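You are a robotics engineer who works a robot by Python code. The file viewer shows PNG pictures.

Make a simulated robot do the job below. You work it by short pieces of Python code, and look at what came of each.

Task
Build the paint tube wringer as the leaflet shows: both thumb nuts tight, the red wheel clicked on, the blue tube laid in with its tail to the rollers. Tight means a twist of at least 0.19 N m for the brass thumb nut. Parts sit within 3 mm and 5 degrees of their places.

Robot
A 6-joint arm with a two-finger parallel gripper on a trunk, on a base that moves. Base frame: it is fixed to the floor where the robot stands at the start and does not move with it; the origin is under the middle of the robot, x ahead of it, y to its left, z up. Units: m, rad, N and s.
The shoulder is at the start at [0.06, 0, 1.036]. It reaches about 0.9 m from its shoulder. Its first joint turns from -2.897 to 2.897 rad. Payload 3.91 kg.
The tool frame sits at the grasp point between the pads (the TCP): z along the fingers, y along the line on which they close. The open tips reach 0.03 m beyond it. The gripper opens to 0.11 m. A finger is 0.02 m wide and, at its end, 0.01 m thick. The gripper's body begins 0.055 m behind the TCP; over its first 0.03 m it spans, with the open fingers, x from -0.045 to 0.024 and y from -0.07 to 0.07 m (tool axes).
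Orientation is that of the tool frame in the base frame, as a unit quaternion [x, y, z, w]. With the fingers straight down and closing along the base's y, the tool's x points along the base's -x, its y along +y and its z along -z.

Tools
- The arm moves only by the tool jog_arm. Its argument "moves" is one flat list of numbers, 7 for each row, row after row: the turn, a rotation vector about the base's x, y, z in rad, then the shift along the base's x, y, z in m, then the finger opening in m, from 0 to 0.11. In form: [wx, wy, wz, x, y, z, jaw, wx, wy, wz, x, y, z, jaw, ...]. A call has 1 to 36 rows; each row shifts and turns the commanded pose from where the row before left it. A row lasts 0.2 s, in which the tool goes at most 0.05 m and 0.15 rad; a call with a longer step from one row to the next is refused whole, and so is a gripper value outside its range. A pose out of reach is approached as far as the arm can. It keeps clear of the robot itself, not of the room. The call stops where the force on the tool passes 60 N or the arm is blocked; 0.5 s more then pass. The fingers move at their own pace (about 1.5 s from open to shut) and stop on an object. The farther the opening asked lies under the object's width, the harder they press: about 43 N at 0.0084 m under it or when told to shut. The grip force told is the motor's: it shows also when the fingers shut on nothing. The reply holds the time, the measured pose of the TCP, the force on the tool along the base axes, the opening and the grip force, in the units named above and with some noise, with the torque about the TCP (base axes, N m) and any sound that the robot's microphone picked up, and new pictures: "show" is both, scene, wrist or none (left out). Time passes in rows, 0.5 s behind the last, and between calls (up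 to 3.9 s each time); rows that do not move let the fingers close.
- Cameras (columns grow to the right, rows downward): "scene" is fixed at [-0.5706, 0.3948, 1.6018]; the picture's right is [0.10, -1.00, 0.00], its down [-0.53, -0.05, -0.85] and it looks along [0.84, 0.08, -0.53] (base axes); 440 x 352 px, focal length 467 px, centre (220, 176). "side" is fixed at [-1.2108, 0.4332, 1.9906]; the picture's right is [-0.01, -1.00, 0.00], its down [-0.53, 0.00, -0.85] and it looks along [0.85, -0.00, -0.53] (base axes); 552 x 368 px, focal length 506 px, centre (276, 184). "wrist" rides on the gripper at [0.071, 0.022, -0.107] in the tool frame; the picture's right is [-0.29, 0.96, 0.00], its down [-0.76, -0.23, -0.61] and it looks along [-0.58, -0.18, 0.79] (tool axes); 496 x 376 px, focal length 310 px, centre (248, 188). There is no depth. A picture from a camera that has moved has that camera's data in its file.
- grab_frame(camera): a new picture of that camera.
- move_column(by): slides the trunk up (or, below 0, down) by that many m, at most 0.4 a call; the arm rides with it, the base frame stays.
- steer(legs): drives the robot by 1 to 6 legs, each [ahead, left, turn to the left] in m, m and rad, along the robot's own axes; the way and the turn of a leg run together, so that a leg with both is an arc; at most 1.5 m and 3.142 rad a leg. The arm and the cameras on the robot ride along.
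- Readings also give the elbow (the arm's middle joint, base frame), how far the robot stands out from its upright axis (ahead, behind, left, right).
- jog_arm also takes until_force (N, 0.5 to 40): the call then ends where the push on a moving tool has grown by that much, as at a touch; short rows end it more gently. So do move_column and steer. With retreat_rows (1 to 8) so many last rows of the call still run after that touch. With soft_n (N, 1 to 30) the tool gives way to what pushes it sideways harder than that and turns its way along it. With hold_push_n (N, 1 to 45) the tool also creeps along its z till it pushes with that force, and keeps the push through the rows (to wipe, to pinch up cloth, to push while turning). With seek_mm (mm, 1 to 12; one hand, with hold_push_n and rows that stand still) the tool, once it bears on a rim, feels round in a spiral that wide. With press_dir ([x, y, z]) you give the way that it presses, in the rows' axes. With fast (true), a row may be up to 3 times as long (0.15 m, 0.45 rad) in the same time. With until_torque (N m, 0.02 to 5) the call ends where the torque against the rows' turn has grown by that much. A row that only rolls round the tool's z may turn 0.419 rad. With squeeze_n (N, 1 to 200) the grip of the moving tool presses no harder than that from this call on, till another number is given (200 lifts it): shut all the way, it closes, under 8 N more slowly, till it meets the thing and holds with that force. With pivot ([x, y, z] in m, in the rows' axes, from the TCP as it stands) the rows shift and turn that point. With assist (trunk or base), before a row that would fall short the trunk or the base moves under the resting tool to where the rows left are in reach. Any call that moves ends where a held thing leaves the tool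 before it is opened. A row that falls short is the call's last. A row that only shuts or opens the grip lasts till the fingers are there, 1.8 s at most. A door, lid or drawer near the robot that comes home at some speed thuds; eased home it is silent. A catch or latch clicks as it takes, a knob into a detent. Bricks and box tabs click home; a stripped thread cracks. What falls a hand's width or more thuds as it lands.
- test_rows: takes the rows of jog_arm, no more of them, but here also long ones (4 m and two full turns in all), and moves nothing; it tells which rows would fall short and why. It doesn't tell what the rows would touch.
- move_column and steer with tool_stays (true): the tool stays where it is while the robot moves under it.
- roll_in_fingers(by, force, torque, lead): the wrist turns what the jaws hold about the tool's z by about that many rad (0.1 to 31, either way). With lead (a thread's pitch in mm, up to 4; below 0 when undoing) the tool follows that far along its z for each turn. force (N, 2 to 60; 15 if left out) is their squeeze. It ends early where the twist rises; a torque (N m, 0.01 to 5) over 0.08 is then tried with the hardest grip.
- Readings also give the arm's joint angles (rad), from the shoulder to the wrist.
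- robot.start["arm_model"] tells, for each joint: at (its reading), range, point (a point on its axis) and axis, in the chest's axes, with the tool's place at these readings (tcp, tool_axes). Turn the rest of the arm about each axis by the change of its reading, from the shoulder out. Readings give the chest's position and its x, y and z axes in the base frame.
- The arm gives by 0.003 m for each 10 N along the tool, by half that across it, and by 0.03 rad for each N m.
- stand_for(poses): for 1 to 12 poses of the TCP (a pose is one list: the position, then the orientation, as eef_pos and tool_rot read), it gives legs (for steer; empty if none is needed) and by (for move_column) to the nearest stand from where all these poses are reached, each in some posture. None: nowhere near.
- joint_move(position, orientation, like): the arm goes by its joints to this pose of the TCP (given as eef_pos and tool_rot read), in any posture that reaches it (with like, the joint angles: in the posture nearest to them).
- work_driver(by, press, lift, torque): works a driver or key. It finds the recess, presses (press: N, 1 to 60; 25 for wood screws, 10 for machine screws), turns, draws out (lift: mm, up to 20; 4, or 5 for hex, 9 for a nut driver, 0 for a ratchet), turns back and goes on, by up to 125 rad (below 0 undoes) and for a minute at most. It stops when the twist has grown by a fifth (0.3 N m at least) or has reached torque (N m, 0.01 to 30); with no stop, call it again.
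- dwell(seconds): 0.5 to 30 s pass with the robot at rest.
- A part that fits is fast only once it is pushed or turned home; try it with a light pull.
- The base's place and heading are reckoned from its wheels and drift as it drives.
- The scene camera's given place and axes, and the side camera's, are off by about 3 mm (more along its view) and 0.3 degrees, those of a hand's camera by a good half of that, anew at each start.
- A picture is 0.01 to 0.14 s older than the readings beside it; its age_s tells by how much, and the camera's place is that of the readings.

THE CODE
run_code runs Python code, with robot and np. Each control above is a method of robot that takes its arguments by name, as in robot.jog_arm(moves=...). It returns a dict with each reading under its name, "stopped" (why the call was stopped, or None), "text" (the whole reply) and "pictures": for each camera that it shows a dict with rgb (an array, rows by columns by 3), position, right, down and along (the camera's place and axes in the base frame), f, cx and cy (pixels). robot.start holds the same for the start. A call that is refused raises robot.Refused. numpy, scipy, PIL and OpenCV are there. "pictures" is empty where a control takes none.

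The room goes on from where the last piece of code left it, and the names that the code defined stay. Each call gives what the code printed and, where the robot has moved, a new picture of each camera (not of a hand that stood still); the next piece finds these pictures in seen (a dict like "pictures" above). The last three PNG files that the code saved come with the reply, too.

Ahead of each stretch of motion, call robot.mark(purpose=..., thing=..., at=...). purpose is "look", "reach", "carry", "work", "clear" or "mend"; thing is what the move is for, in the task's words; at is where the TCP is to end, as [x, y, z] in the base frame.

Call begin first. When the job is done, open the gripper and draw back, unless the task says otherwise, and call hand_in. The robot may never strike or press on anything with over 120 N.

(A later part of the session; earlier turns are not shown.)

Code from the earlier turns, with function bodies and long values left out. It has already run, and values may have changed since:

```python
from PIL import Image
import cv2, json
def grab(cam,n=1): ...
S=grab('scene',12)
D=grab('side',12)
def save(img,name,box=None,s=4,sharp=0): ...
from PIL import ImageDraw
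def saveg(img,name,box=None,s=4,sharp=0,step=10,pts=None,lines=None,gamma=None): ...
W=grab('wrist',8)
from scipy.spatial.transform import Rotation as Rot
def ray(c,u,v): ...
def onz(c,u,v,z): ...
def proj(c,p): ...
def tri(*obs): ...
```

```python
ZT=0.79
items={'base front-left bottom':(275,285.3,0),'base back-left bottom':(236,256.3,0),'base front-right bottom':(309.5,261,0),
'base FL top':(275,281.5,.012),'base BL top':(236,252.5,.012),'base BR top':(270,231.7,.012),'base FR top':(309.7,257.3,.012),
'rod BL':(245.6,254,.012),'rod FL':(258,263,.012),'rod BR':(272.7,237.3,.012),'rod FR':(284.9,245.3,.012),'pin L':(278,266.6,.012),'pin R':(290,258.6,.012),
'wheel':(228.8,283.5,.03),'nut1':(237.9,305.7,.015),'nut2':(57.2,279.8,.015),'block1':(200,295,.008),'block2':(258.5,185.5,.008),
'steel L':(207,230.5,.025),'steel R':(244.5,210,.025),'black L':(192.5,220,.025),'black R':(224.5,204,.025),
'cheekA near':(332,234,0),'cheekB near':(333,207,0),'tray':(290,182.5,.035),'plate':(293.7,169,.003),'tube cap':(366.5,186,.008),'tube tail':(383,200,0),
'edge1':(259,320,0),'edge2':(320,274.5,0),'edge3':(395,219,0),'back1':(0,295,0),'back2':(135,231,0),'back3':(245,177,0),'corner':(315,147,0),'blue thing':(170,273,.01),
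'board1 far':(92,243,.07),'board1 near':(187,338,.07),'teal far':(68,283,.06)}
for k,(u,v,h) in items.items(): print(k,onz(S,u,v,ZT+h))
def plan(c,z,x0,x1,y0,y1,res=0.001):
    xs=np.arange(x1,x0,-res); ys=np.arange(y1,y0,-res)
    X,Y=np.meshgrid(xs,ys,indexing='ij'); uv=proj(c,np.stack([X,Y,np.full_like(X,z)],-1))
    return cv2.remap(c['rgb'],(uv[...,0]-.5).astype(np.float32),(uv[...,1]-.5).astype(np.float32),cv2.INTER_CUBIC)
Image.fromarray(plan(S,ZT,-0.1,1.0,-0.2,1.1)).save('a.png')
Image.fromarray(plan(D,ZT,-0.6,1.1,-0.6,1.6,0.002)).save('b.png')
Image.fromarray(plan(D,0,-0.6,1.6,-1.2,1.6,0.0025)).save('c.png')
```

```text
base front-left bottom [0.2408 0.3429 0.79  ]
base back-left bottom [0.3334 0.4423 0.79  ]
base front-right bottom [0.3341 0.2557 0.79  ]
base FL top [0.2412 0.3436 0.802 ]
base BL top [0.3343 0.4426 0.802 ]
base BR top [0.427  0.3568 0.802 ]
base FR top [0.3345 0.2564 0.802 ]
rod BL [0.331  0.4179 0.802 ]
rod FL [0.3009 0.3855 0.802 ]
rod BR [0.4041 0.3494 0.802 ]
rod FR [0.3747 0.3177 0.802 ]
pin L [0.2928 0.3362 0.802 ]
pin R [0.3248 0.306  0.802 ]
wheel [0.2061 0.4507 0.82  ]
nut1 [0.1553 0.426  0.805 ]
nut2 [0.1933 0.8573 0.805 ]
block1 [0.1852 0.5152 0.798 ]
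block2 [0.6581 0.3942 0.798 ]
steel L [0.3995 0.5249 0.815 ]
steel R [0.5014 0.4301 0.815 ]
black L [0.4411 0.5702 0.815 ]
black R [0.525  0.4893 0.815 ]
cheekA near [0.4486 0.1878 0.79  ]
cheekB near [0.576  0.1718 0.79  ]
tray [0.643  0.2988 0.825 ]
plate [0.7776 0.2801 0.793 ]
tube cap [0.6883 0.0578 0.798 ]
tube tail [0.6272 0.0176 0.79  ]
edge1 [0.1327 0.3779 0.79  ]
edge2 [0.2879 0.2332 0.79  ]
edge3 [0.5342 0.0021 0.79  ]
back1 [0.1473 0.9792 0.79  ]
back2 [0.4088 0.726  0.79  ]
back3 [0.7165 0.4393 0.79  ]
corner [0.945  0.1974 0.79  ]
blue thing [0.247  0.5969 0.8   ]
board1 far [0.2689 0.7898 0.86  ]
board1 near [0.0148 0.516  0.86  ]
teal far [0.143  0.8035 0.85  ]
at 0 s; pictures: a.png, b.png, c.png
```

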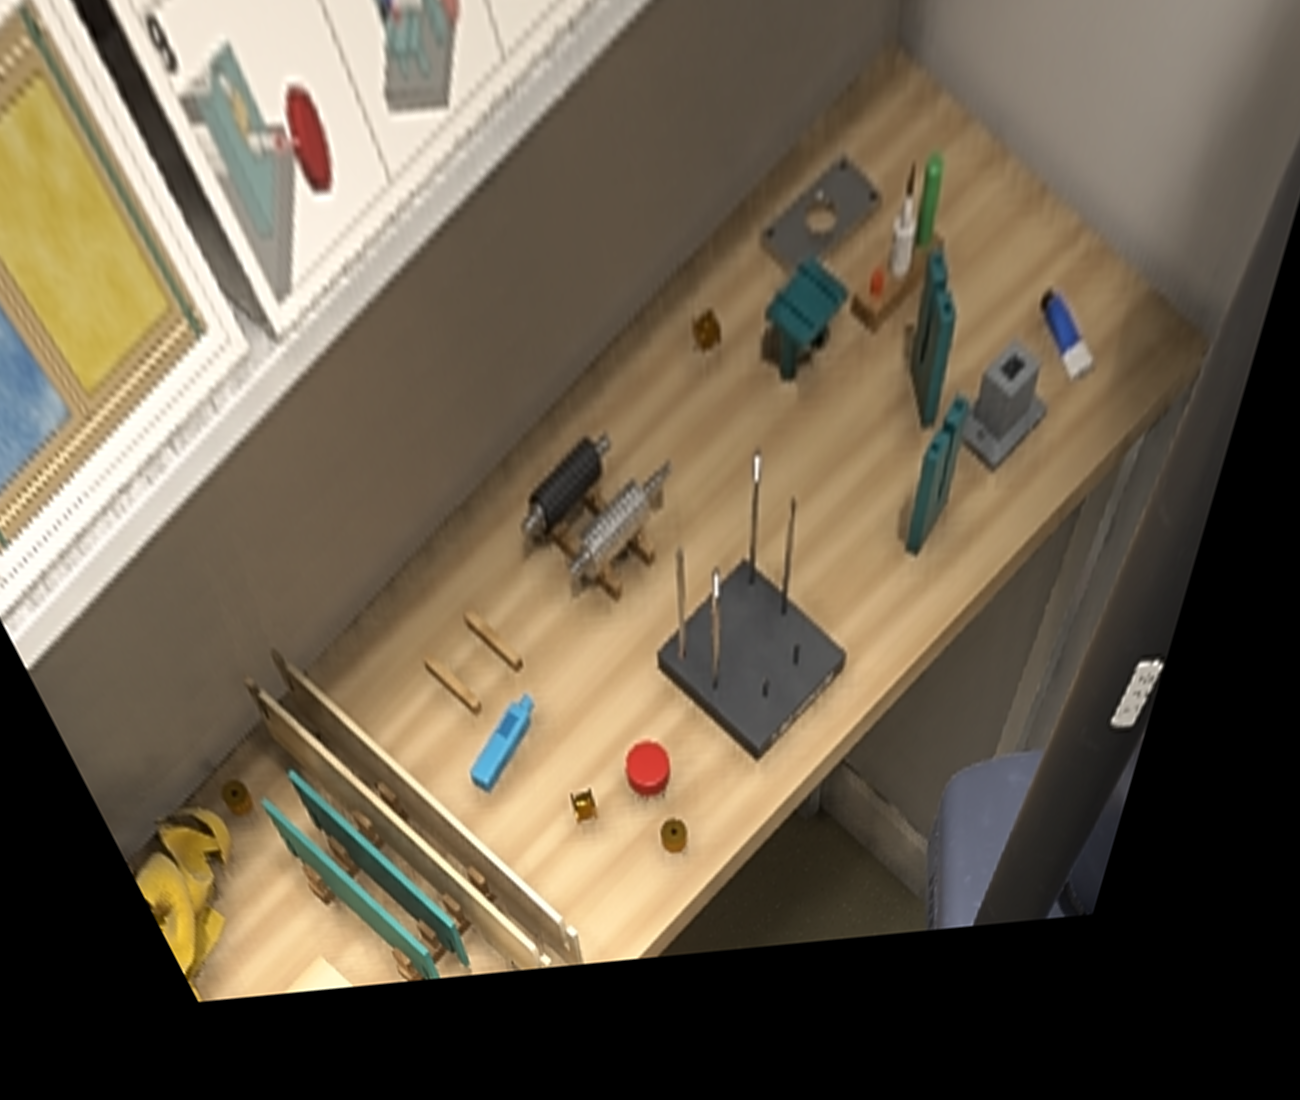

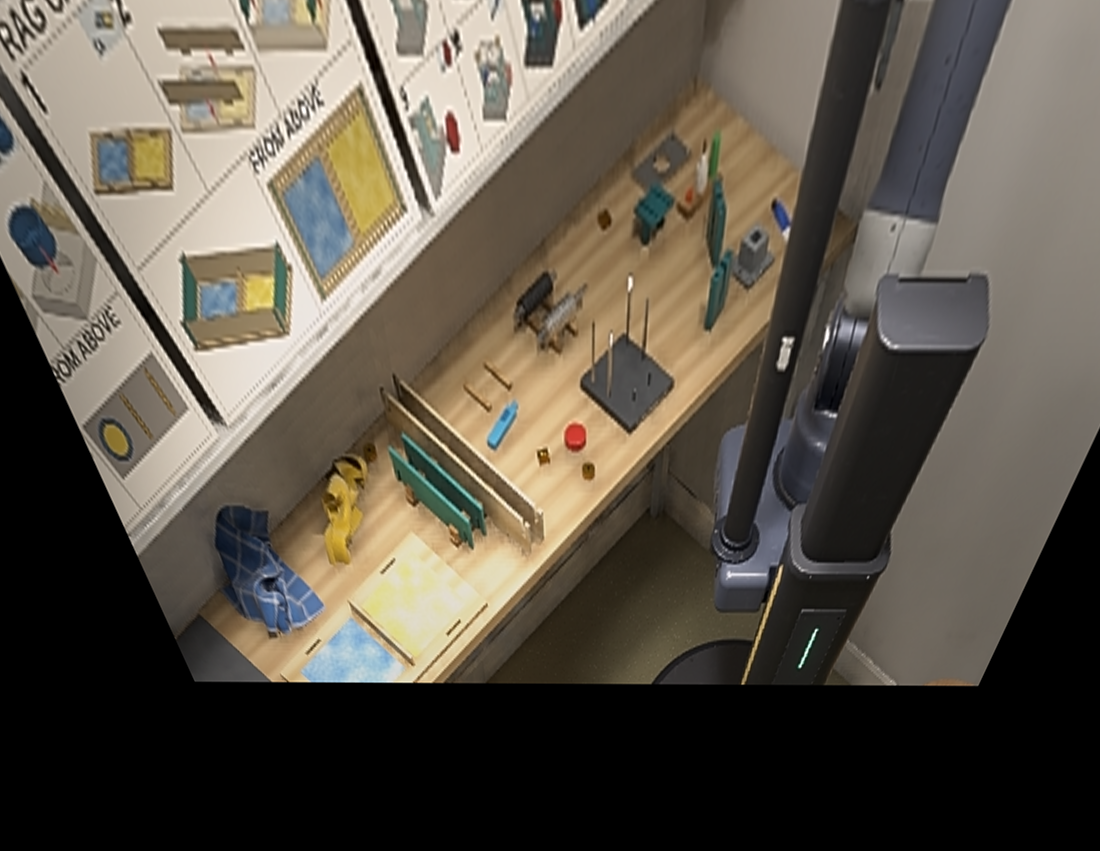

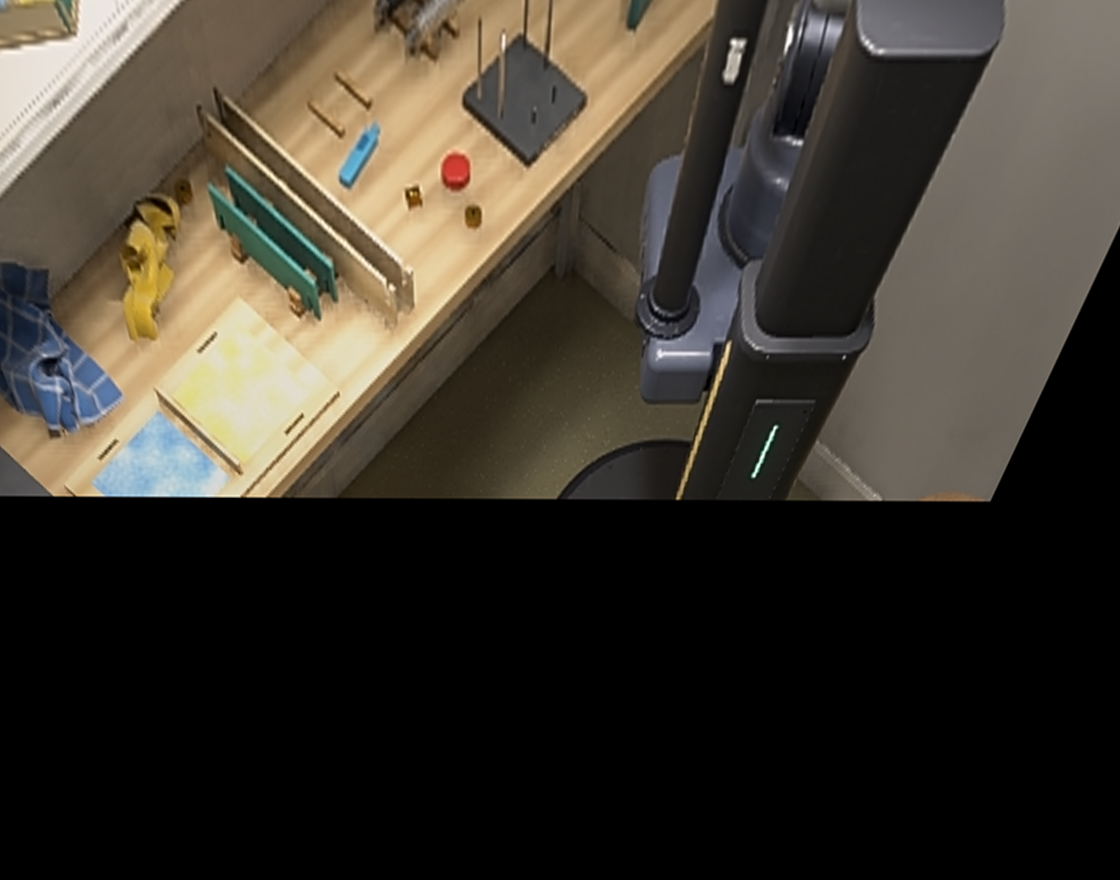

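```python
saveg(S['rgb'],'a.png',(0,0,440,260),3,step=20)
saveg(D['rgb'],'b.png',(150,30,380,220),6,step=10)
```

```text
at 0 s; pictures: a.png, b.png
```

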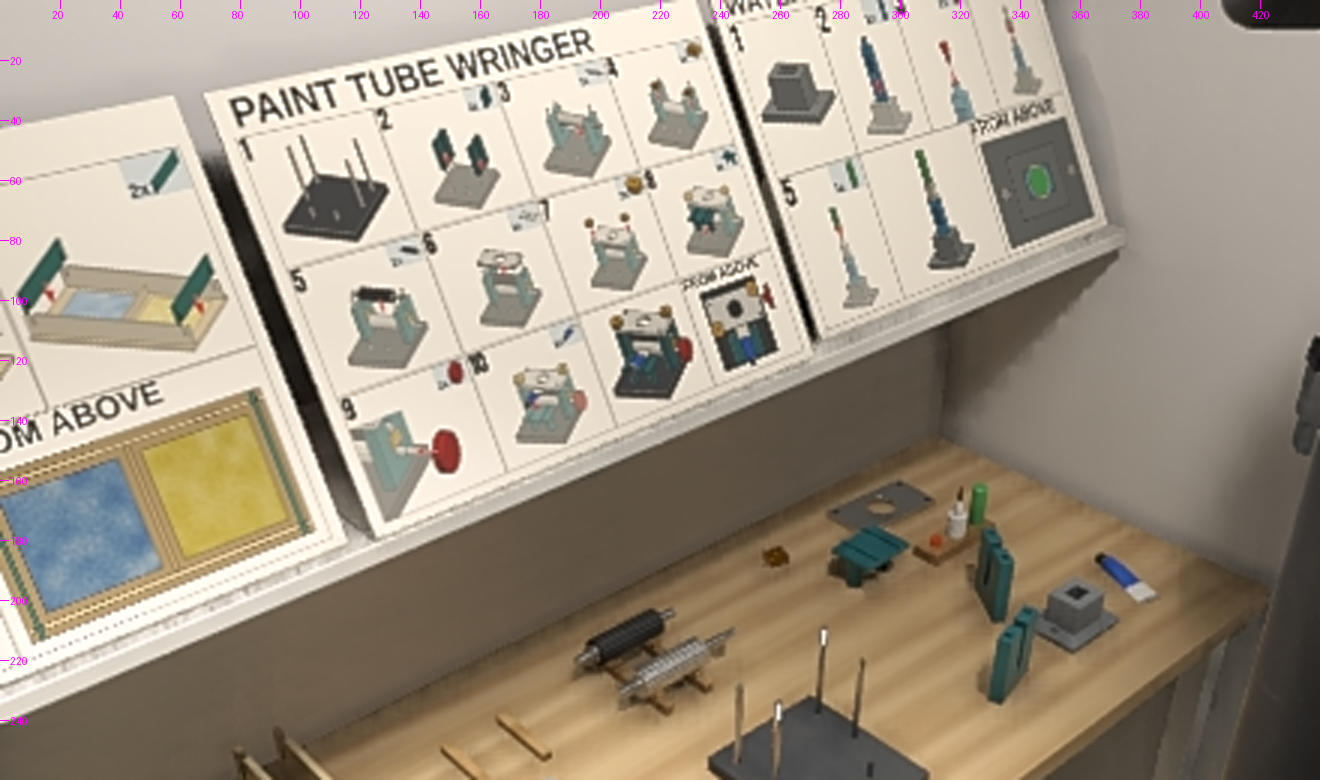

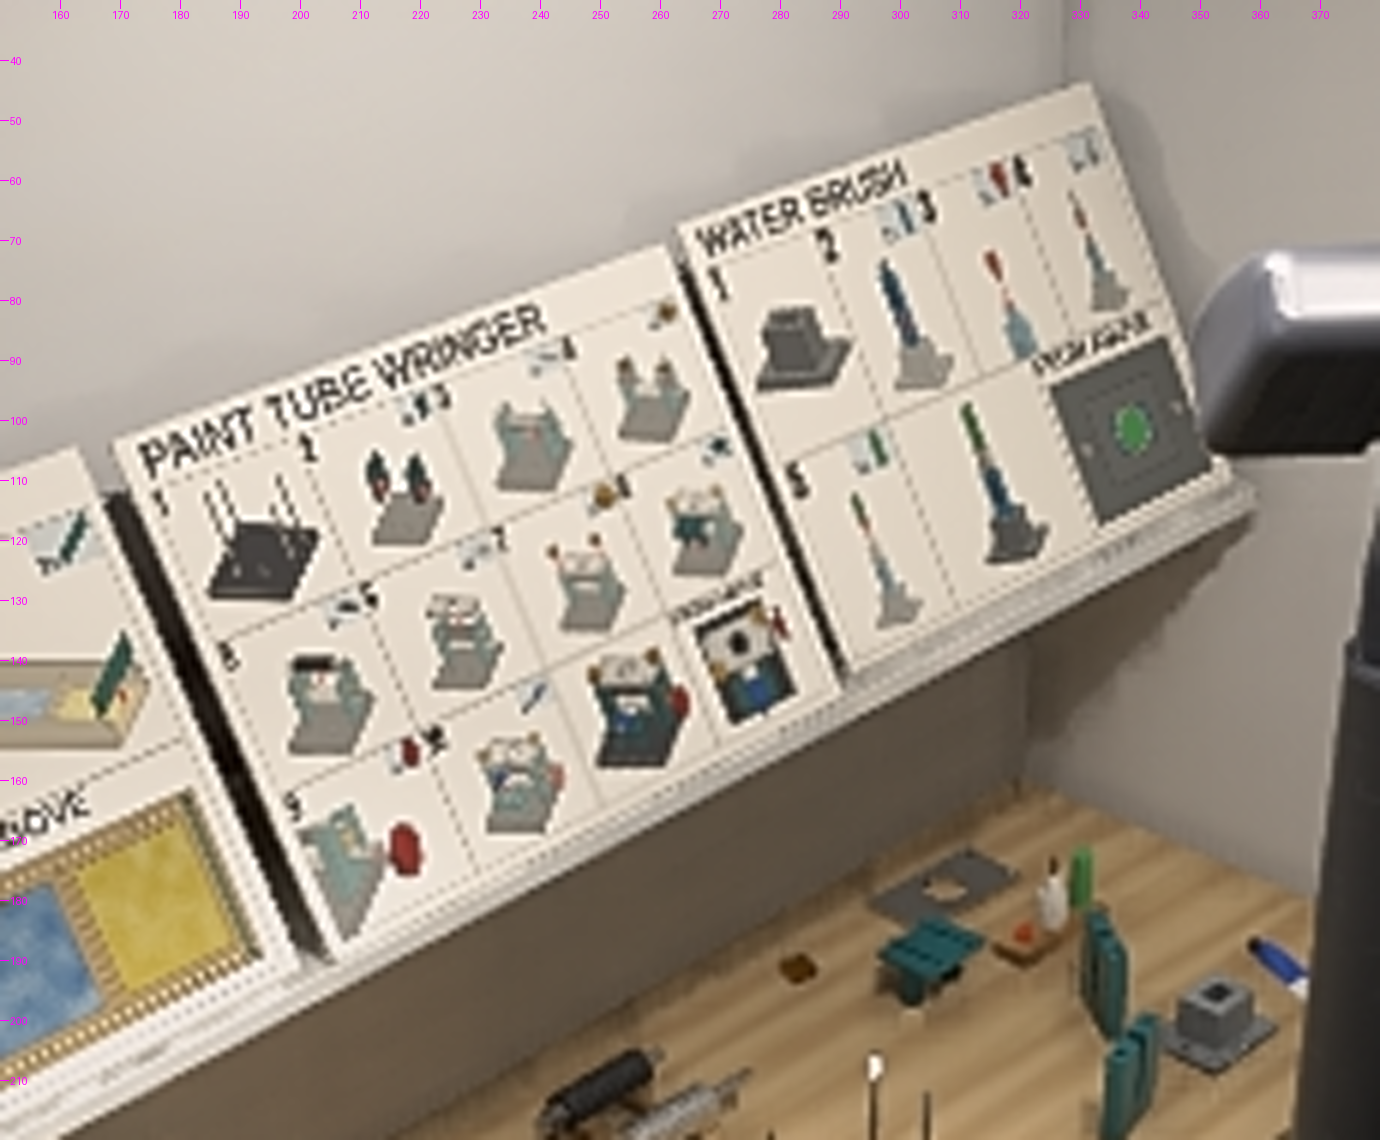

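```python
TH=np.radians(46.9)
eb=np.array([np.cos(TH),np.sin(TH),0]); ea=np.array([np.sin(TH),-np.cos(TH),0]); ez=np.array([0,0,1.])
RB=np.stack([ea,eb,ez],1)
def toB(p): return np.asarray(p)@RB
def fromB(p): return np.asarray(p)@RB.T
for n,o in {'TL':((S,68,31),(D,168.7,103.5)),'BL':((S,125.3,179),(D,205.3,190)),'BR':((S,271,115.7),(D,290,144.5)),'rag TR':((S,58.3,32),(D,162.8,104.3)),'shelf end bottom':((S,375,81.3),(D,359,114.8)),'water BR':((S,369.3,74.3),(D,355,108.5))}.items():
    p,e=tri(*o); print(n,p,toB(p),e)
for k,(u,v,h) in items.items(): print(k,toB(onz(S,u,v,ZT+h)))
# shelf lower front edge as a function of height
for z in (1.12,1.15,1.17,1.19,1.22):
    print(z,toB(onz(S,0,239.5,z)),toB(onz(S,375,81.3,z)),toB(onz(D,160,220,z)),toB(onz(D,359,114.8,z)))
```

```text
TL [0.276  0.7623 1.3676] [-0.3193  0.7452  1.3676] [[-0.13, 0.24], [0.09, -0.15]]
BL [0.1832 0.6565 1.1051] [-0.3148  0.6045  1.1051] [[0.05, 0.83], [-0.04, -0.5]]
BR [0.4065 0.3741 1.1536] [0.0412 0.5509 1.1536] [[0.09, -0.05], [-0.03, 0.03]]
rag TR [0.2746 0.7808 1.3656] [-0.333   0.7577  1.3656] [[-0.14, 0.26], [0.09, -0.17]]
shelf end bottom [0.7572 0.0728 1.1135] [0.5031 0.5705 1.1135] [[0.43, 0.37], [-0.28, -0.25]]
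water BR [0.8265 0.0784 1.1109] [0.5499 0.6219 1.1109] [[-0.09, -0.1], [0.09, 0.06]]
base front-left bottom [-0.0584  0.4149  0.79  ]
base back-left bottom [-0.0588  0.5507  0.79  ]
base front-right bottom [0.0692 0.415  0.79  ]
base FL top [-0.0587  0.4157  0.802 ]
base BL top [-0.0583  0.5516  0.802 ]
base BR top [0.068  0.5523 0.802 ]
base FR top [0.069  0.4158 0.802 ]
rod BL [-0.0438  0.5313  0.802 ]
rod FL [-0.0437  0.4871  0.802 ]
rod BR [0.0563 0.5313 0.802 ]
rod FR [0.0565 0.488  0.802 ]
pin L [-0.0159  0.4456  0.802 ]
pin R [0.0281 0.4453 0.802 ]
wheel [-0.1574  0.4699  0.82  ]
nut1 [-0.1777  0.4172  0.805 ]
nut2 [-0.4446  0.7581  0.805 ]
block1 [-0.2168  0.5028  0.798 ]
block2 [0.2112 0.7375 0.798 ]
steel L [-0.067   0.6562  0.815 ]
steel R [0.0722 0.6567 0.815 ]
black L [-0.0675  0.7177  0.815 ]
black R [0.049  0.7159 0.815 ]
cheekA near [0.1992 0.4436 0.79  ]
cheekB near [0.3032 0.519  0.79  ]
tray [0.2654 0.6575 0.825 ]
plate [0.3764 0.7359 0.793 ]
tube cap [0.4631 0.5125 0.798 ]
tube tail [0.4459 0.4414 0.79  ]
edge1 [-0.1613  0.3666  0.79  ]
edge2 [0.0509 0.367  0.79  ]
edge3 [0.3886 0.3665 0.79  ]
back1 [-0.5615  0.8156  0.79  ]
back2 [-0.1976  0.8094  0.79  ]
back3 [0.223  0.8104 0.79  ]
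corner [0.5551 0.7898 0.79  ]
blue thing [-0.2275  0.6046  0.8   ]
board1 far [-0.3434  0.7604  0.86  ]
board1 near [-0.3418  0.3869  0.86  ]
teal far [-0.4446  0.6844  0.85  ]
1.12 [-0.5697  0.5628  1.12  ] [0.4892 0.5642 1.12  ] [-0.5282  0.5554  1.12  ] [0.4893 0.56   1.12  ]
1.15 [-0.5769  0.5214  1.15  ] [0.416  0.5228 1.15  ] [-0.5507  0.5186  1.15  ] [0.4318 0.5231 1.15  ]
1.17 [-0.5818  0.4938  1.17  ] [0.3672 0.4951 1.17  ] [-0.5657  0.4941  1.17  ] [0.3934 0.4985 1.17  ]
1.19 [-0.5866  0.4663  1.19  ] [0.3184 0.4675 1.19  ] [-0.5806  0.4696  1.19  ] [0.3551 0.4739 1.19  ]
1.22 [-0.5939  0.4249  1.22  ] [0.2452 0.426  1.22  ] [-0.6031  0.4329  1.22  ] [0.2976 0.437  1.22  ]
at 0 s; pictures: none, as the robot has not moved
```

```python
def Rz(a): return Rot.from_rotvec([0,0,np.radians(a)]).as_matrix()
def Rx(a): return Rot.from_rotvec([np.radians(a),0,0]).as_matrix()
def Ry(a): return Rot.from_rotvec([0,np.radians(a),0]).as_matrix()
R0=np.array([[0,-1,0],[-1,0,0],[0,0,-1.]]).T   # bench axes: tool x=-b, y=-a, z=-z
def ori(yaw=0,tilt=0,roll=0): return Rz(yaw)@Rx(tilt)@R0@Rz(roll)   # in bench axes
def pose7(p,R): return list(map(float,fromB(p)))+list(map(float,Rot.from_matrix(RB@R).as_quat()))
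tests={'cheekA':((0.225,0.455,0.86),ori(-60,0)),'cheekB':((0.315,0.545,0.86),ori(-25,20)),'placeL':((-0.044,0.509,0.98),ori(0,15)),'placeL2':((-0.044,0.509,0.86),ori(0,0)),
'steel':((0,0.656,0.82),ori(0,35)),'black':((0,0.717,0.82),ori(0,35)),'block1':((-0.217,0.503,0.82),ori(30,0)),'block2':((0.211,0.72,0.82),ori(-15,35)),'plate':((0.376,0.72,0.81),ori(0,35)),
'nut1':((-0.178,0.417,0.82),ori(0,0)),'nut2':((-0.445,0.74,0.82),ori(0,40)),'tube':((0.455,0.48,0.82),ori(-13,0)),'wheel':((0.11,0.509,0.85),ori(90,45))}
for k,(p,R) in tests.items():
    r=robot.stand_for(poses=[pose7(p,R)]); print(k,r['text'])
r=robot.stand_for(poses=[pose7(p,R) for k,(p,R) in tests.items() if k!='placeL2']); print(r['text'])
for i in range(4):
    r=robot.grab_frame(camera='wrist'); c=r['pictures']['wrist']; print(c['position'],c['along'],c['right'],[k for k in r])
```

```text
cheekA legs: []
by: 0.0
cheekB legs: []
by: 0.0
placeL legs: []
by: 0.0
placeL2 legs: []
by: 0.0
steel legs: []
by: 0.0
black legs: []
by: 0.0
block1 legs: []
by: 0.0
block2 legs: [[0.0, 0.075, 0.0]]
by: 0.0
plate legs: [[0.15, -0.075, 0.0]]
by: 0.0
nut1 legs: []
by: 0.0
nut2 legs: [[-0.15, 0.225, 0.0]]
by: 0.0
tube legs: [[0.075, 0.0, 0.0]]
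by: 0.0
wheel legs: []
by: 0.0
legs: [[0.075, 0.15, 0.0]]
by: 0.1
[ 0.3865 -0.0602  1.1909] [ 0.5818 -0.176  -0.794 ] [0.29   0.9571 0.0003] ['stopped', 'text', 'taken', 'pictures']
[ 0.3865 -0.0602  1.1909] [ 0.5818 -0.176  -0.794 ] [0.29   0.9571 0.0003] ['stopped', 'text', 'taken', 'pictures']
[ 0.3865 -0.0602  1.1909] [ 0.5818 -0.176  -0.794 ] [0.29   0.9571 0.0003] ['stopped', 'text', 'taken', 'pictures']
[ 0.3865 -0.0602  1.1909] [ 0.5818 -0.176  -0.794 ] [0.29   0.9571 0.0003] ['stopped', 'text', 'taken', 'pictures']
at 0 s; pictures: scene, wrist, side
```

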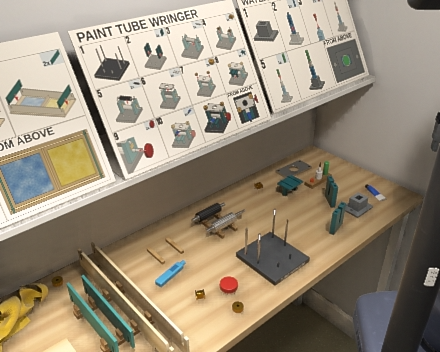

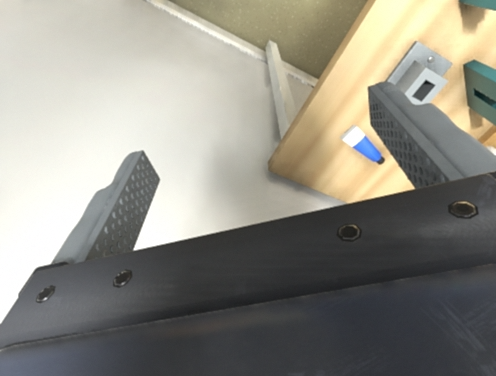

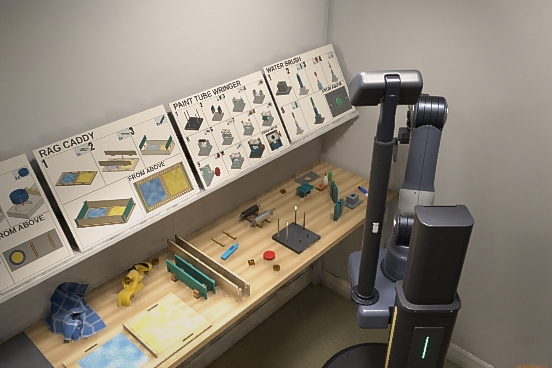

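```python
from scipy.optimize import least_squares
AM=robot.start['arm_model']
q0=np.array(AM['at']);PT=np.array(AM['point']);AX=np.array(AM['axis'])
def fk(q):
    R=np.eye(3);t=np.zeros(3);pts=[]
    for i in range(7):
        pts.append(R@PT[i]+t)
        if i==2: continue
        Ri=Rot.from_rotvec(AX[i]/np.linalg.norm(AX[i])*(q[i]-q0[i])).as_matrix()
        t=R@(PT[i]-Ri@PT[i])+t; R=R@Ri
    return R@np.array(AM['tcp'])+t,R@np.array(AM['tool_axes']).T,np.array(pts)
def ik(p,R,chest=None,qi=None):
    # p,R in bench axes ; chest=(pos base,heading)
    if chest is None: cp=np.array(last['chest position']);CR=np.array(last['chest axes']).T
    else: cp=np.array(chest[0]);CR=Rz(np.degrees(chest[1]))
    pc=CR.T@(fromB(p)-cp);Rc=CR.T@RB@R
    if qi is None:
        qi=q0.copy(); w=pc-0.205*Rc[:,2]; qi[0]=-np.arctan2(w[1],w[0]-.06); qi[6]=0
    def f(q):
        a,b,_=fk(q); return np.r_[a-pc,0.3*Rot.from_matrix(b@Rc.T).as_rotvec(),1e-4*(q-qi)]
    s=least_squares(f,qi)
    return s.x,np.linalg.norm(s.fun[:6]),toB(fk(s.x)[2]@CR.T+cp)
last=robot.start
def rows_to(p,R,jaw):
    pc=np.array(last['eef_pos']);Rc=Rot.from_quat(last['tool_rot']).as_matrix()
    return [float(x) for x in np.r_[Rot.from_matrix(RB@R@Rc.T).as_rotvec(),fromB(p)-pc,jaw]]
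for k,(p,R) in tests.items():
    q,e,pts=ik(p,R); print(k,q.round(2),round(e,4),'elbow',pts[3],'wrist',pts[5])
    print('   ',robot.test_rows(moves=rows_to(p,R,0.05))['text'].replace('\n',' | '))
print()
for k,(p,R) in tests.items():
    q,e,pts=ik(p,R,(fromB([0,0.04,1.037]),TH)); print(k,q.round(2),round(e,4),'elbow',pts[3],'wrist',pts[5])
```

```text
cheekA [-0.41  0.77  0.    1.57  0.    0.81  0.63] 0.0 elbow [0.1362 0.2519 1.3194] wrist [0.225 0.455 1.065]
    every row is in reach
cheekB [-0.32  0.89 -0.    1.37  0.04  0.53 -0.1 ] 0.0 elbow [0.1701 0.2709 1.2897] wrist [0.2854 0.4814 1.0526]
    every row is in reach
placeL [-1.03  0.5   0.    1.59 -0.07  0.8   0.25] 0.0 elbow [0.0129 0.1849 1.3708] wrist [-0.044   0.4559  1.178 ]
    every row is in reach
placeL2 [-1.    0.81  0.    1.47  0.    0.85  0.18] 0.0 elbow [-0.0013  0.2796  1.3087] wrist [-0.044  0.509  1.065]
    every row is in reach
steel [-0.91  1.02 -0.    1.38 -0.34  0.15  0.41] 0.0 elbow [0.018  0.3321 1.2543] wrist [0.     0.5384 0.9879]
    every row is in reach
black [-0.9   1.13  0.    1.11 -0.15  0.3   0.21] 0.0 elbow [0.019  0.3549 1.2197] wrist [0.     0.5994 0.9879]
    every row is in reach
block1 [-1.33  1.    0.    1.25  0.    0.89 -0.01] 0.0 elbow [-0.0983  0.2919  1.2599] wrist [-0.217  0.503  1.025]
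    every row is in reach
block2 [-0.58  1.18  0.    1.   -0.04  0.35  0.06] 0.0 elbow [0.1198 0.355  1.2046] wrist [0.1806 0.6064 0.9879]
    every row is in reach
plate [-0.28  1.39  0.    0.56  0.47  0.7  -0.82] 0.0 elbow [0.223  0.3434 1.1308] wrist [0.3761 0.6024 0.9779]
    every row is in reach
nut1 [-1.35  0.83 -0.    1.63  0.    0.68  0.53] 0.0 elbow [-0.0824  0.2541  1.3046] wrist [-0.178  0.417  1.025]
    every row is in reach
nut2 [-1.52  1.74  0.   -0.17 -0.49  0.99  0.83] 0.0431 elbow [-0.1921  0.3168  1.0045] wrist [-0.4097  0.573   0.9744]
    would fall short: row 1 (row 1: joint 3 at its end (1 is at the shoulder); short by 0.061 m and 0.07 rad; no clear posture reaches the last pose from here; it does with the base 0.0 m ahead and 0.1 to the left; with assist the robot looks for a place from which the rows are in reach)
tube [-0.07  1.16 -0.    0.91  0.    1.08 -0.52] 0.0 elbow [0.2628 0.2742 1.2108] wrist [0.4551 0.48   1.025 ]
    every row is in reach
wheel [-0.4   1.03  0.    1.32  0.74  1.28 -2.39] 0.0 elbow [0.1649 0.3092 1.2514] wrist [0.255  0.5091 0.9949]
    every row is in reach

cheekA [ 0.56  0.71 -0.    1.69 -0.    0.74  0.48] 0.0 elbow [0.1153 0.2811 1.3325] wrist [0.225 0.455 1.065]
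cheekB [ 0.64  0.84  0.    1.48  0.15  0.49 -0.32] 0.0 elbow [0.1503 0.3001 1.3031] wrist [0.2854 0.4814 1.0526]
placeL [-0.12  0.35  0.    1.81 -0.05  0.72  0.16] 0.0 elbow [-0.0114  0.1951  1.3895] wrist [-0.044   0.4559  1.178 ]
placeL2 [-0.11  0.7   0.    1.72 -0.    0.73  0.11] 0.0 elbow [-0.0222  0.3088  1.3357] wrist [-0.044  0.509  1.065]
steel [-0.    0.92 -0.    1.61  0.16 -0.   -0.16] 0.0 elbow [0.0003 0.3714 1.2811] wrist [0.0001 0.5384 0.9879]
black [-0.    1.02  0.    1.38 -0.    0.14  0.  ] 0.0 elbow [0.0003 0.3929 1.2547] wrist [0.0001 0.5994 0.9879]
block1 [-0.49  0.87  0.    1.55 -0.    0.73 -0.03] 0.0 elbow [-0.1217  0.3263  1.2962] wrist [-0.217  0.503  1.025]
block2 [ 0.34  1.08 -0.    1.22  0.2   0.24 -0.26] 0.0 elbow [0.1035 0.3892 1.2343] wrist [0.1806 0.6064 0.9879]
plate [ 0.64  1.31 -0.    0.74  0.59  0.67 -1.03] 0.0 elbow [0.2063 0.3749 1.1603] wrist [0.3761 0.6024 0.9779]
nut1 [-0.51  0.73 -0.    1.88 -0.    0.53  0.51] 0.0 elbow [-0.1068  0.2904  1.3296] wrist [-0.178  0.417  1.025]
nut2 [-0.72  1.49  0.    0.35 -0.61  0.83  1.03] 0.0 elbow [-0.237   0.3707  1.0962] wrist [-0.445   0.6082  0.977 ]
tube [ 0.87  1.13  0.    0.96 -0.    1.05 -0.65] 0.0 elbow [0.2434 0.3027 1.2189] wrist [0.4551 0.48   1.025 ]
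wheel [ 0.56  0.97 -0.    1.45  0.68  1.28 -2.52] 0.0 elbow [0.1502 0.3402 1.2675] wrist [0.255  0.5091 0.9949]
at 0 s; pictures: scene, wrist, side
```

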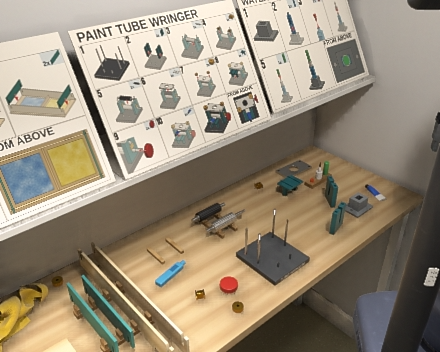

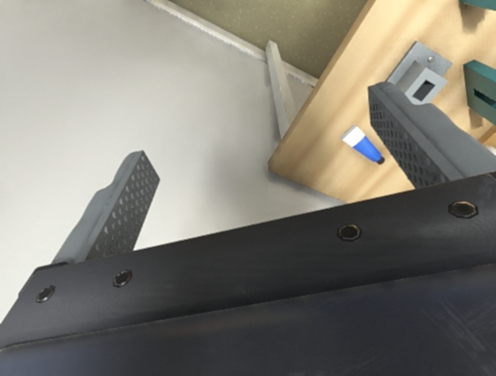

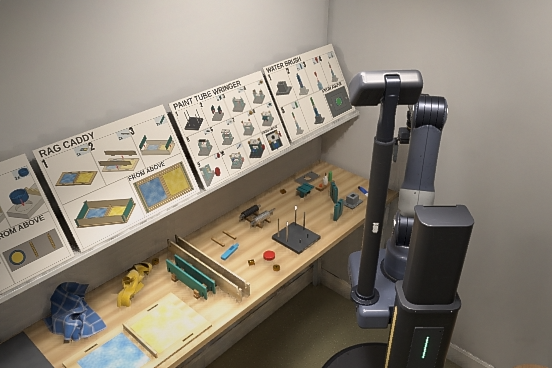

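```python
print('carrier corner',tri((S,362,296),(D,352,255)))
# joint fit of leaflet plane
obs=[(S,68,31,'L','T'),(D,168.7,103.5,'L','T'),(S,125.3,179,'L','B'),(D,205.3,190,'L','B'),(S,271,116.5,'R','B'),(D,290,144.5,'R','B'),(D,261,70.5,'R','T'),(S,58.3,32,'L2','T'),(D,162.8,104.3,'L2','T'),(S,369.3,74.3,'R2','B'),(D,355,108.5,'R2','B')]
def f(x):
    A=dict(zip(['L','R','L2','R2'],x[:4]));H={'T':x[4:6],'B':x[6:8]}
    return np.concatenate([proj(c,fromB(np.r_[A[a],H[h]]))-[u,v] for c,u,v,a,h in obs])
s=least_squares(f,[-.32,.1,-.33,.55,.75,1.36,.6,1.1]);print(s.x,np.abs(s.fun).max())
LF=s.x
def leaf(c,res=0.0003,box=(0,1,0,1),LF=LF):
    w=LF[1]-LF[0];h=np.linalg.norm(LF[4:6]-LF[6:8])
    U,V=np.meshgrid(np.arange(box[0],box[1],res/w),np.arange(box[2],box[3],res/h))
    p=np.stack([LF[0]+U*w,LF[4]+(LF[6]-LF[4])*V,LF[5]+(LF[7]-LF[5])*V],-1);uv=proj(c,fromB(p))
    return cv2.remap(c['rgb'],(uv[...,0]-.5).astype(np.float32),(uv[...,1]-.5).astype(np.float32),cv2.INTER_LANCZOS4)
Image.fromarray(leaf(S)).save('a.png')
```

```text
carrier corner (array([0.2088, 0.1487, 0.8067]), [[-0.56, 0.29], [0.35, -0.2]])
[-0.3161  0.1028 -0.3355  0.5314  0.7517  1.3666  0.6051  1.1118] 2.5276023236504983
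at 0 s; pictures: a.png
```

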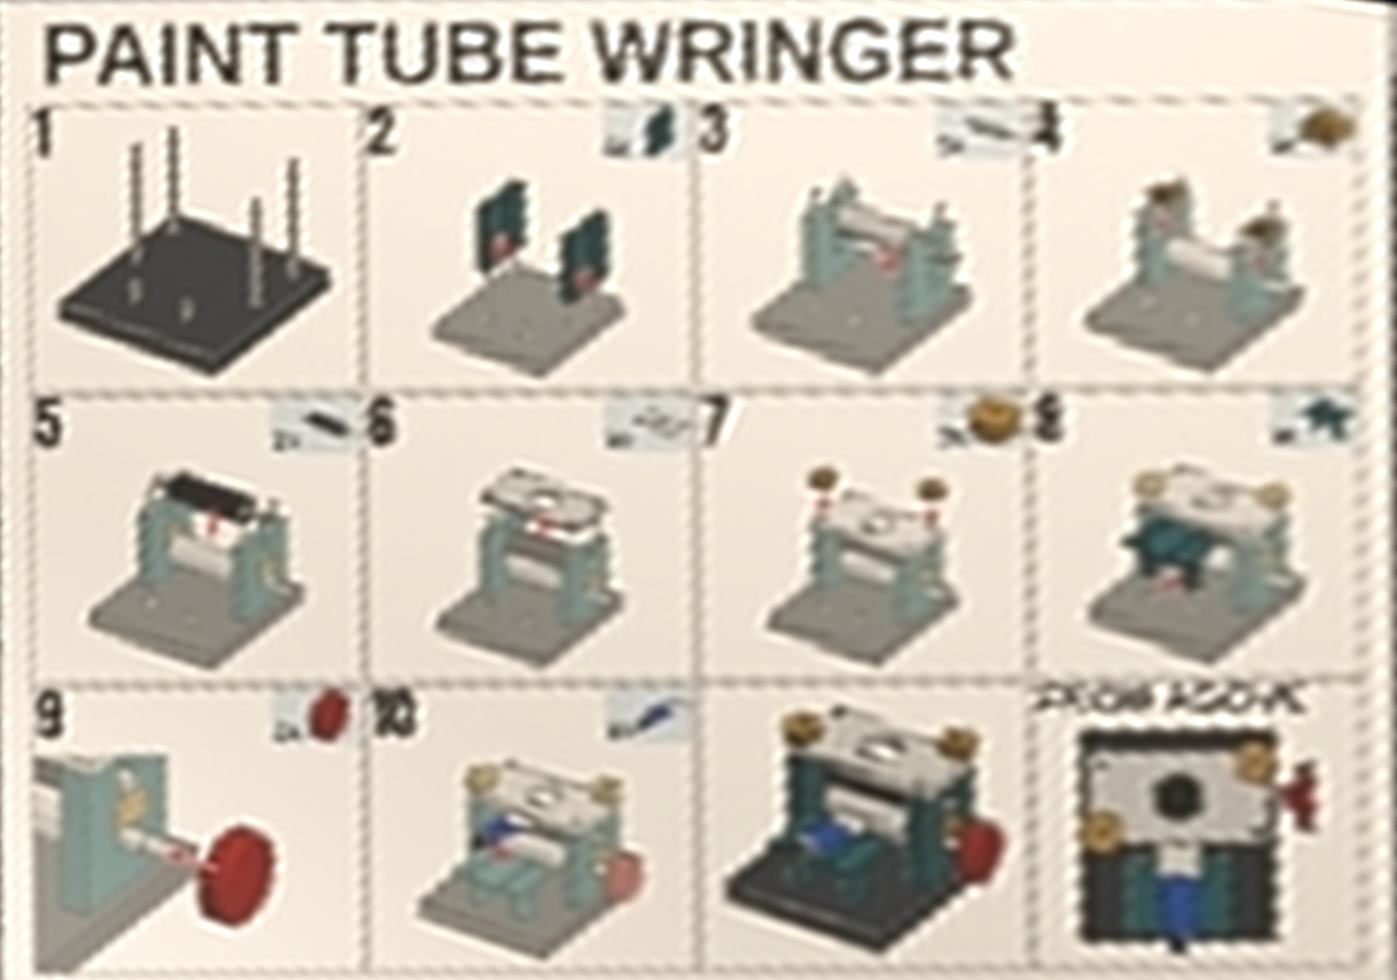

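```python
Rs=Rot.from_quat(robot.start['tool_rot']).as_matrix()
CAMR=Rs.T@np.stack([W['right'],W['down'],W['along']],1); CAMP=np.array([0.071,0.022,-0.107])
print(CAMR, Rs.T@(W['position']-np.array(robot.start['eef_pos'])))
def camat(p,R):
    M=RB@R@CAMR
    return dict(position=fromB(np.array(p)+R@CAMP),right=M[:,0],down=M[:,1],along=M[:,2],f=309.5,cx=248.,cy=188.)
mask=np.zeros((376,496),np.uint8)
for poly in ([(0,325),(35,267),(496,170),(496,376),(0,376)],[(52,265),(128,153),(143,150),(160,178),(132,255)],[(368,87),(388,81),(496,148),(496,175),(415,190),(370,124)]): cv2.fillPoly(mask,[np.array(poly)],1)
tex=leaf(S,0.001)
def simview(p,R):
    c=camat(p,R);h,w=tex.shape[:2]
    P4=np.array([[LF[0],LF[4],LF[5]],[LF[1],LF[4],LF[5]],[LF[1],LF[6],LF[7]],[LF[0],LF[6],LF[7]]])
    H=cv2.getPerspectiveTransform(np.float32([[0,0],[w,0],[w,h],[0,h]]),np.float32(proj(c,fromB(P4))))
    im=cv2.warpPerspective(tex,H,(496,376)); im[mask>0]=60; return im
def lookpose(target,R,dist,uv=(255,100)):
    d=R@CAMR@np.array([(uv[0]-248)/309.5,(uv[1]-188)/309.5,1]);d/=np.linalg.norm(d)
    return np.array(target)-d*dist-R@CAMP
ims=[]
for R,dist,tg in ((ori(0,40),.3,(-.06,.655,1.2)),(ori(25,35,10),.3,(-.05,.655,1.2)),(ori(25,25,10),.27,(-.05,.65,1.19)),(ori(20,45,0),.3,(-.05,.655,1.2))):
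    p=lookpose(tg,R,dist);print(p); ims.append(simview(p,R))
Image.fromarray(np.vstack([np.hstack(ims[:2]),np.hstack(ims[2:])])).save('a.png')
```

```text
[[-0.29   -0.76   -0.5818]
 [ 0.9571 -0.2304 -0.176 ]
 [-0.0003 -0.6078  0.794 ]] [ 0.0722  0.021  -0.1089]
[-0.0636  0.5166  1.3083]
[-0.0051  0.5353  1.3206]
[-0.0197  0.5719  1.3099]
[-0.003   0.5153  1.2958]
at 0 s; pictures: a.png
```

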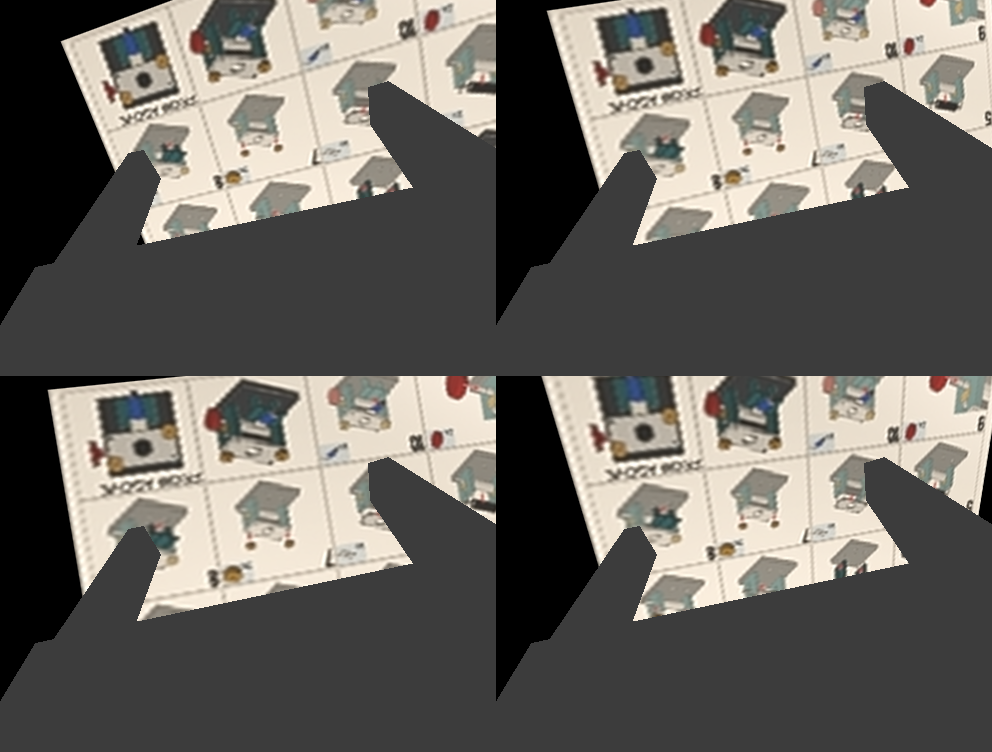

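```python
from scipy.spatial.transform import Slerp
LOG=[]
def meas(r=None):
    r=r or last
    return toB(r['eef_pos']),RB.T@Rot.from_quat(r['tool_rot']).as_matrix()
def show(r):
    global last
    if 'eef_pos' in r: last=r
    LOG.append(r)
    p,R=meas()
    extra={k:v for k,v in r.items() if k not in robot.start}
    print('t',r.get('clock'),'p',p,'F',toB(r['force']).round(1),'T',toB(r['torque']).round(2),'open',r['opening'],'grip',r['grip_force'],'stop',r['stopped'],extra)
    return r
def mark(purpose,thing,p): robot.mark(purpose=purpose,thing=thing,at=[float(x) for x in fromB(p)])
mark('reach','paint tube wringer',(0.16,0.47,1.082))
r=show(robot.steer(legs=[[0.018,0.084,0.5]]))
print(r['text'])
```

```text
t 1.9 p [0.1681 0.467  1.0826] F [ 0.2 -0.1  0.6] T [-0.02  0.01  0.03] open 0.11 grip 0.0 stop None {}
clock: 1.9
eef_pos: [0.4418, 0.2261, 1.0826]
tool_rot: [-0.24, 0.971, -0.001, 0.0]
force: [0.1, -0.2, 0.6]
torque: [-0.01, 0.02, 0.03]
opening: 0.11
grip_force: 0.0
joint angles: [0.204, 0.318, 0.0, 1.473, -0.002, 1.349, -0.204]
elbow: [0.1317, 0.1376, 1.3927]
trunk travel left (down, up): [-0.476, 0.114]
robot x, y, heading: [0.0011, 0.0858, 0.489]
stands out: [0.504, 0.296, 0.296, 0.296]
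chest position: [-0.0021, 0.0845, 1.0355]
chest axes: [[0.8844, 0.4667, -0.0005], [-0.4667, 0.8844, -0.0001], [0.0004, 0.0003, 1.0]]
at 2 s; pictures: scene, wrist, side
```

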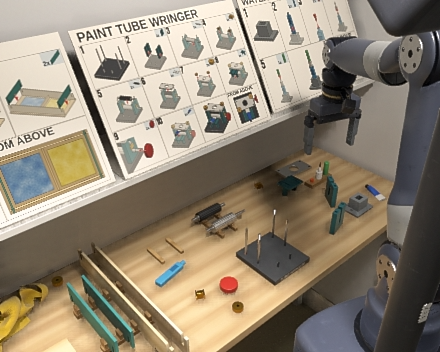

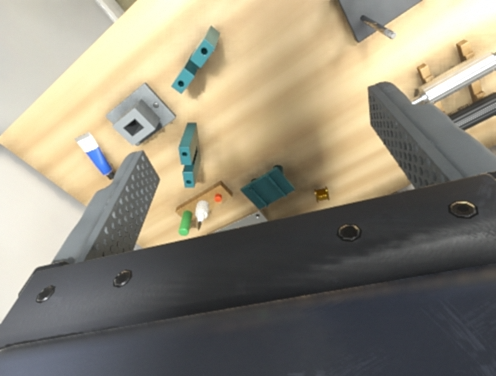

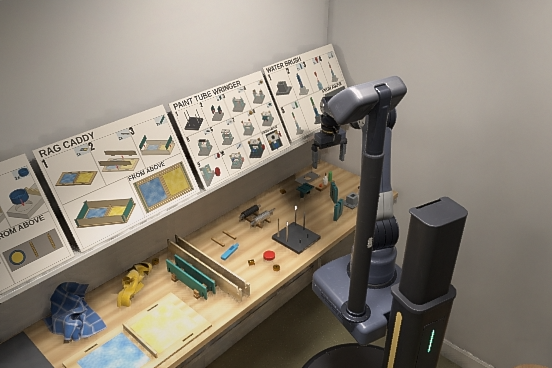

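```python
V={}
def wv(name,n=4):
    c=grab('wrist',n); c.pop('ims'); c.pop('r'); c['opening']=last['opening']; V[name]=c
    c['p'],c['R']=campose(c)
    return c
def campose(c):
    M=np.stack([c['right'],c['down'],c['along']],1); R=M@CAMR.T
    U,_,Vt=np.linalg.svd(R);R=U@Vt
    return toB(c['position']-R@CAMP),RB.T@R
c=wv('v1'); print(c['p'],meas()[0],c['position'],seen['wrist']['position'])
def fkB(r):
    a,b,pts=fk(np.array(r['joint angles'])); CR=np.array(r['chest axes']).T
    return toB(CR@a+r['chest position'])
print(fkB(last),fkB(robot.start),campose(W)[0])
saveg(c['rgb'],'a.png',(60,10,340,250),5,step=20)
S1=grab('scene',4)
saveg(S1['rgb'],'b.png',(270,20,440,180),7,pts=[proj(S1,fromB(c['p']+c['R']@np.array(x))) for x in ([0,0,0],[0,.055,.03],[0,-.055,.03],CAMP,[0,0,-.205])])
```

```text
[0.1681 0.4661 1.083 ] [0.1681 0.467  1.0826] [0.3681 0.212  1.19  ] [0.3681 0.212  1.19  ]
[0.169  0.4659 1.0831] [0.3901 0.2514 1.0839] [0.3902 0.2526 1.0839]
at 2 s; pictures: a.png, b.png
```

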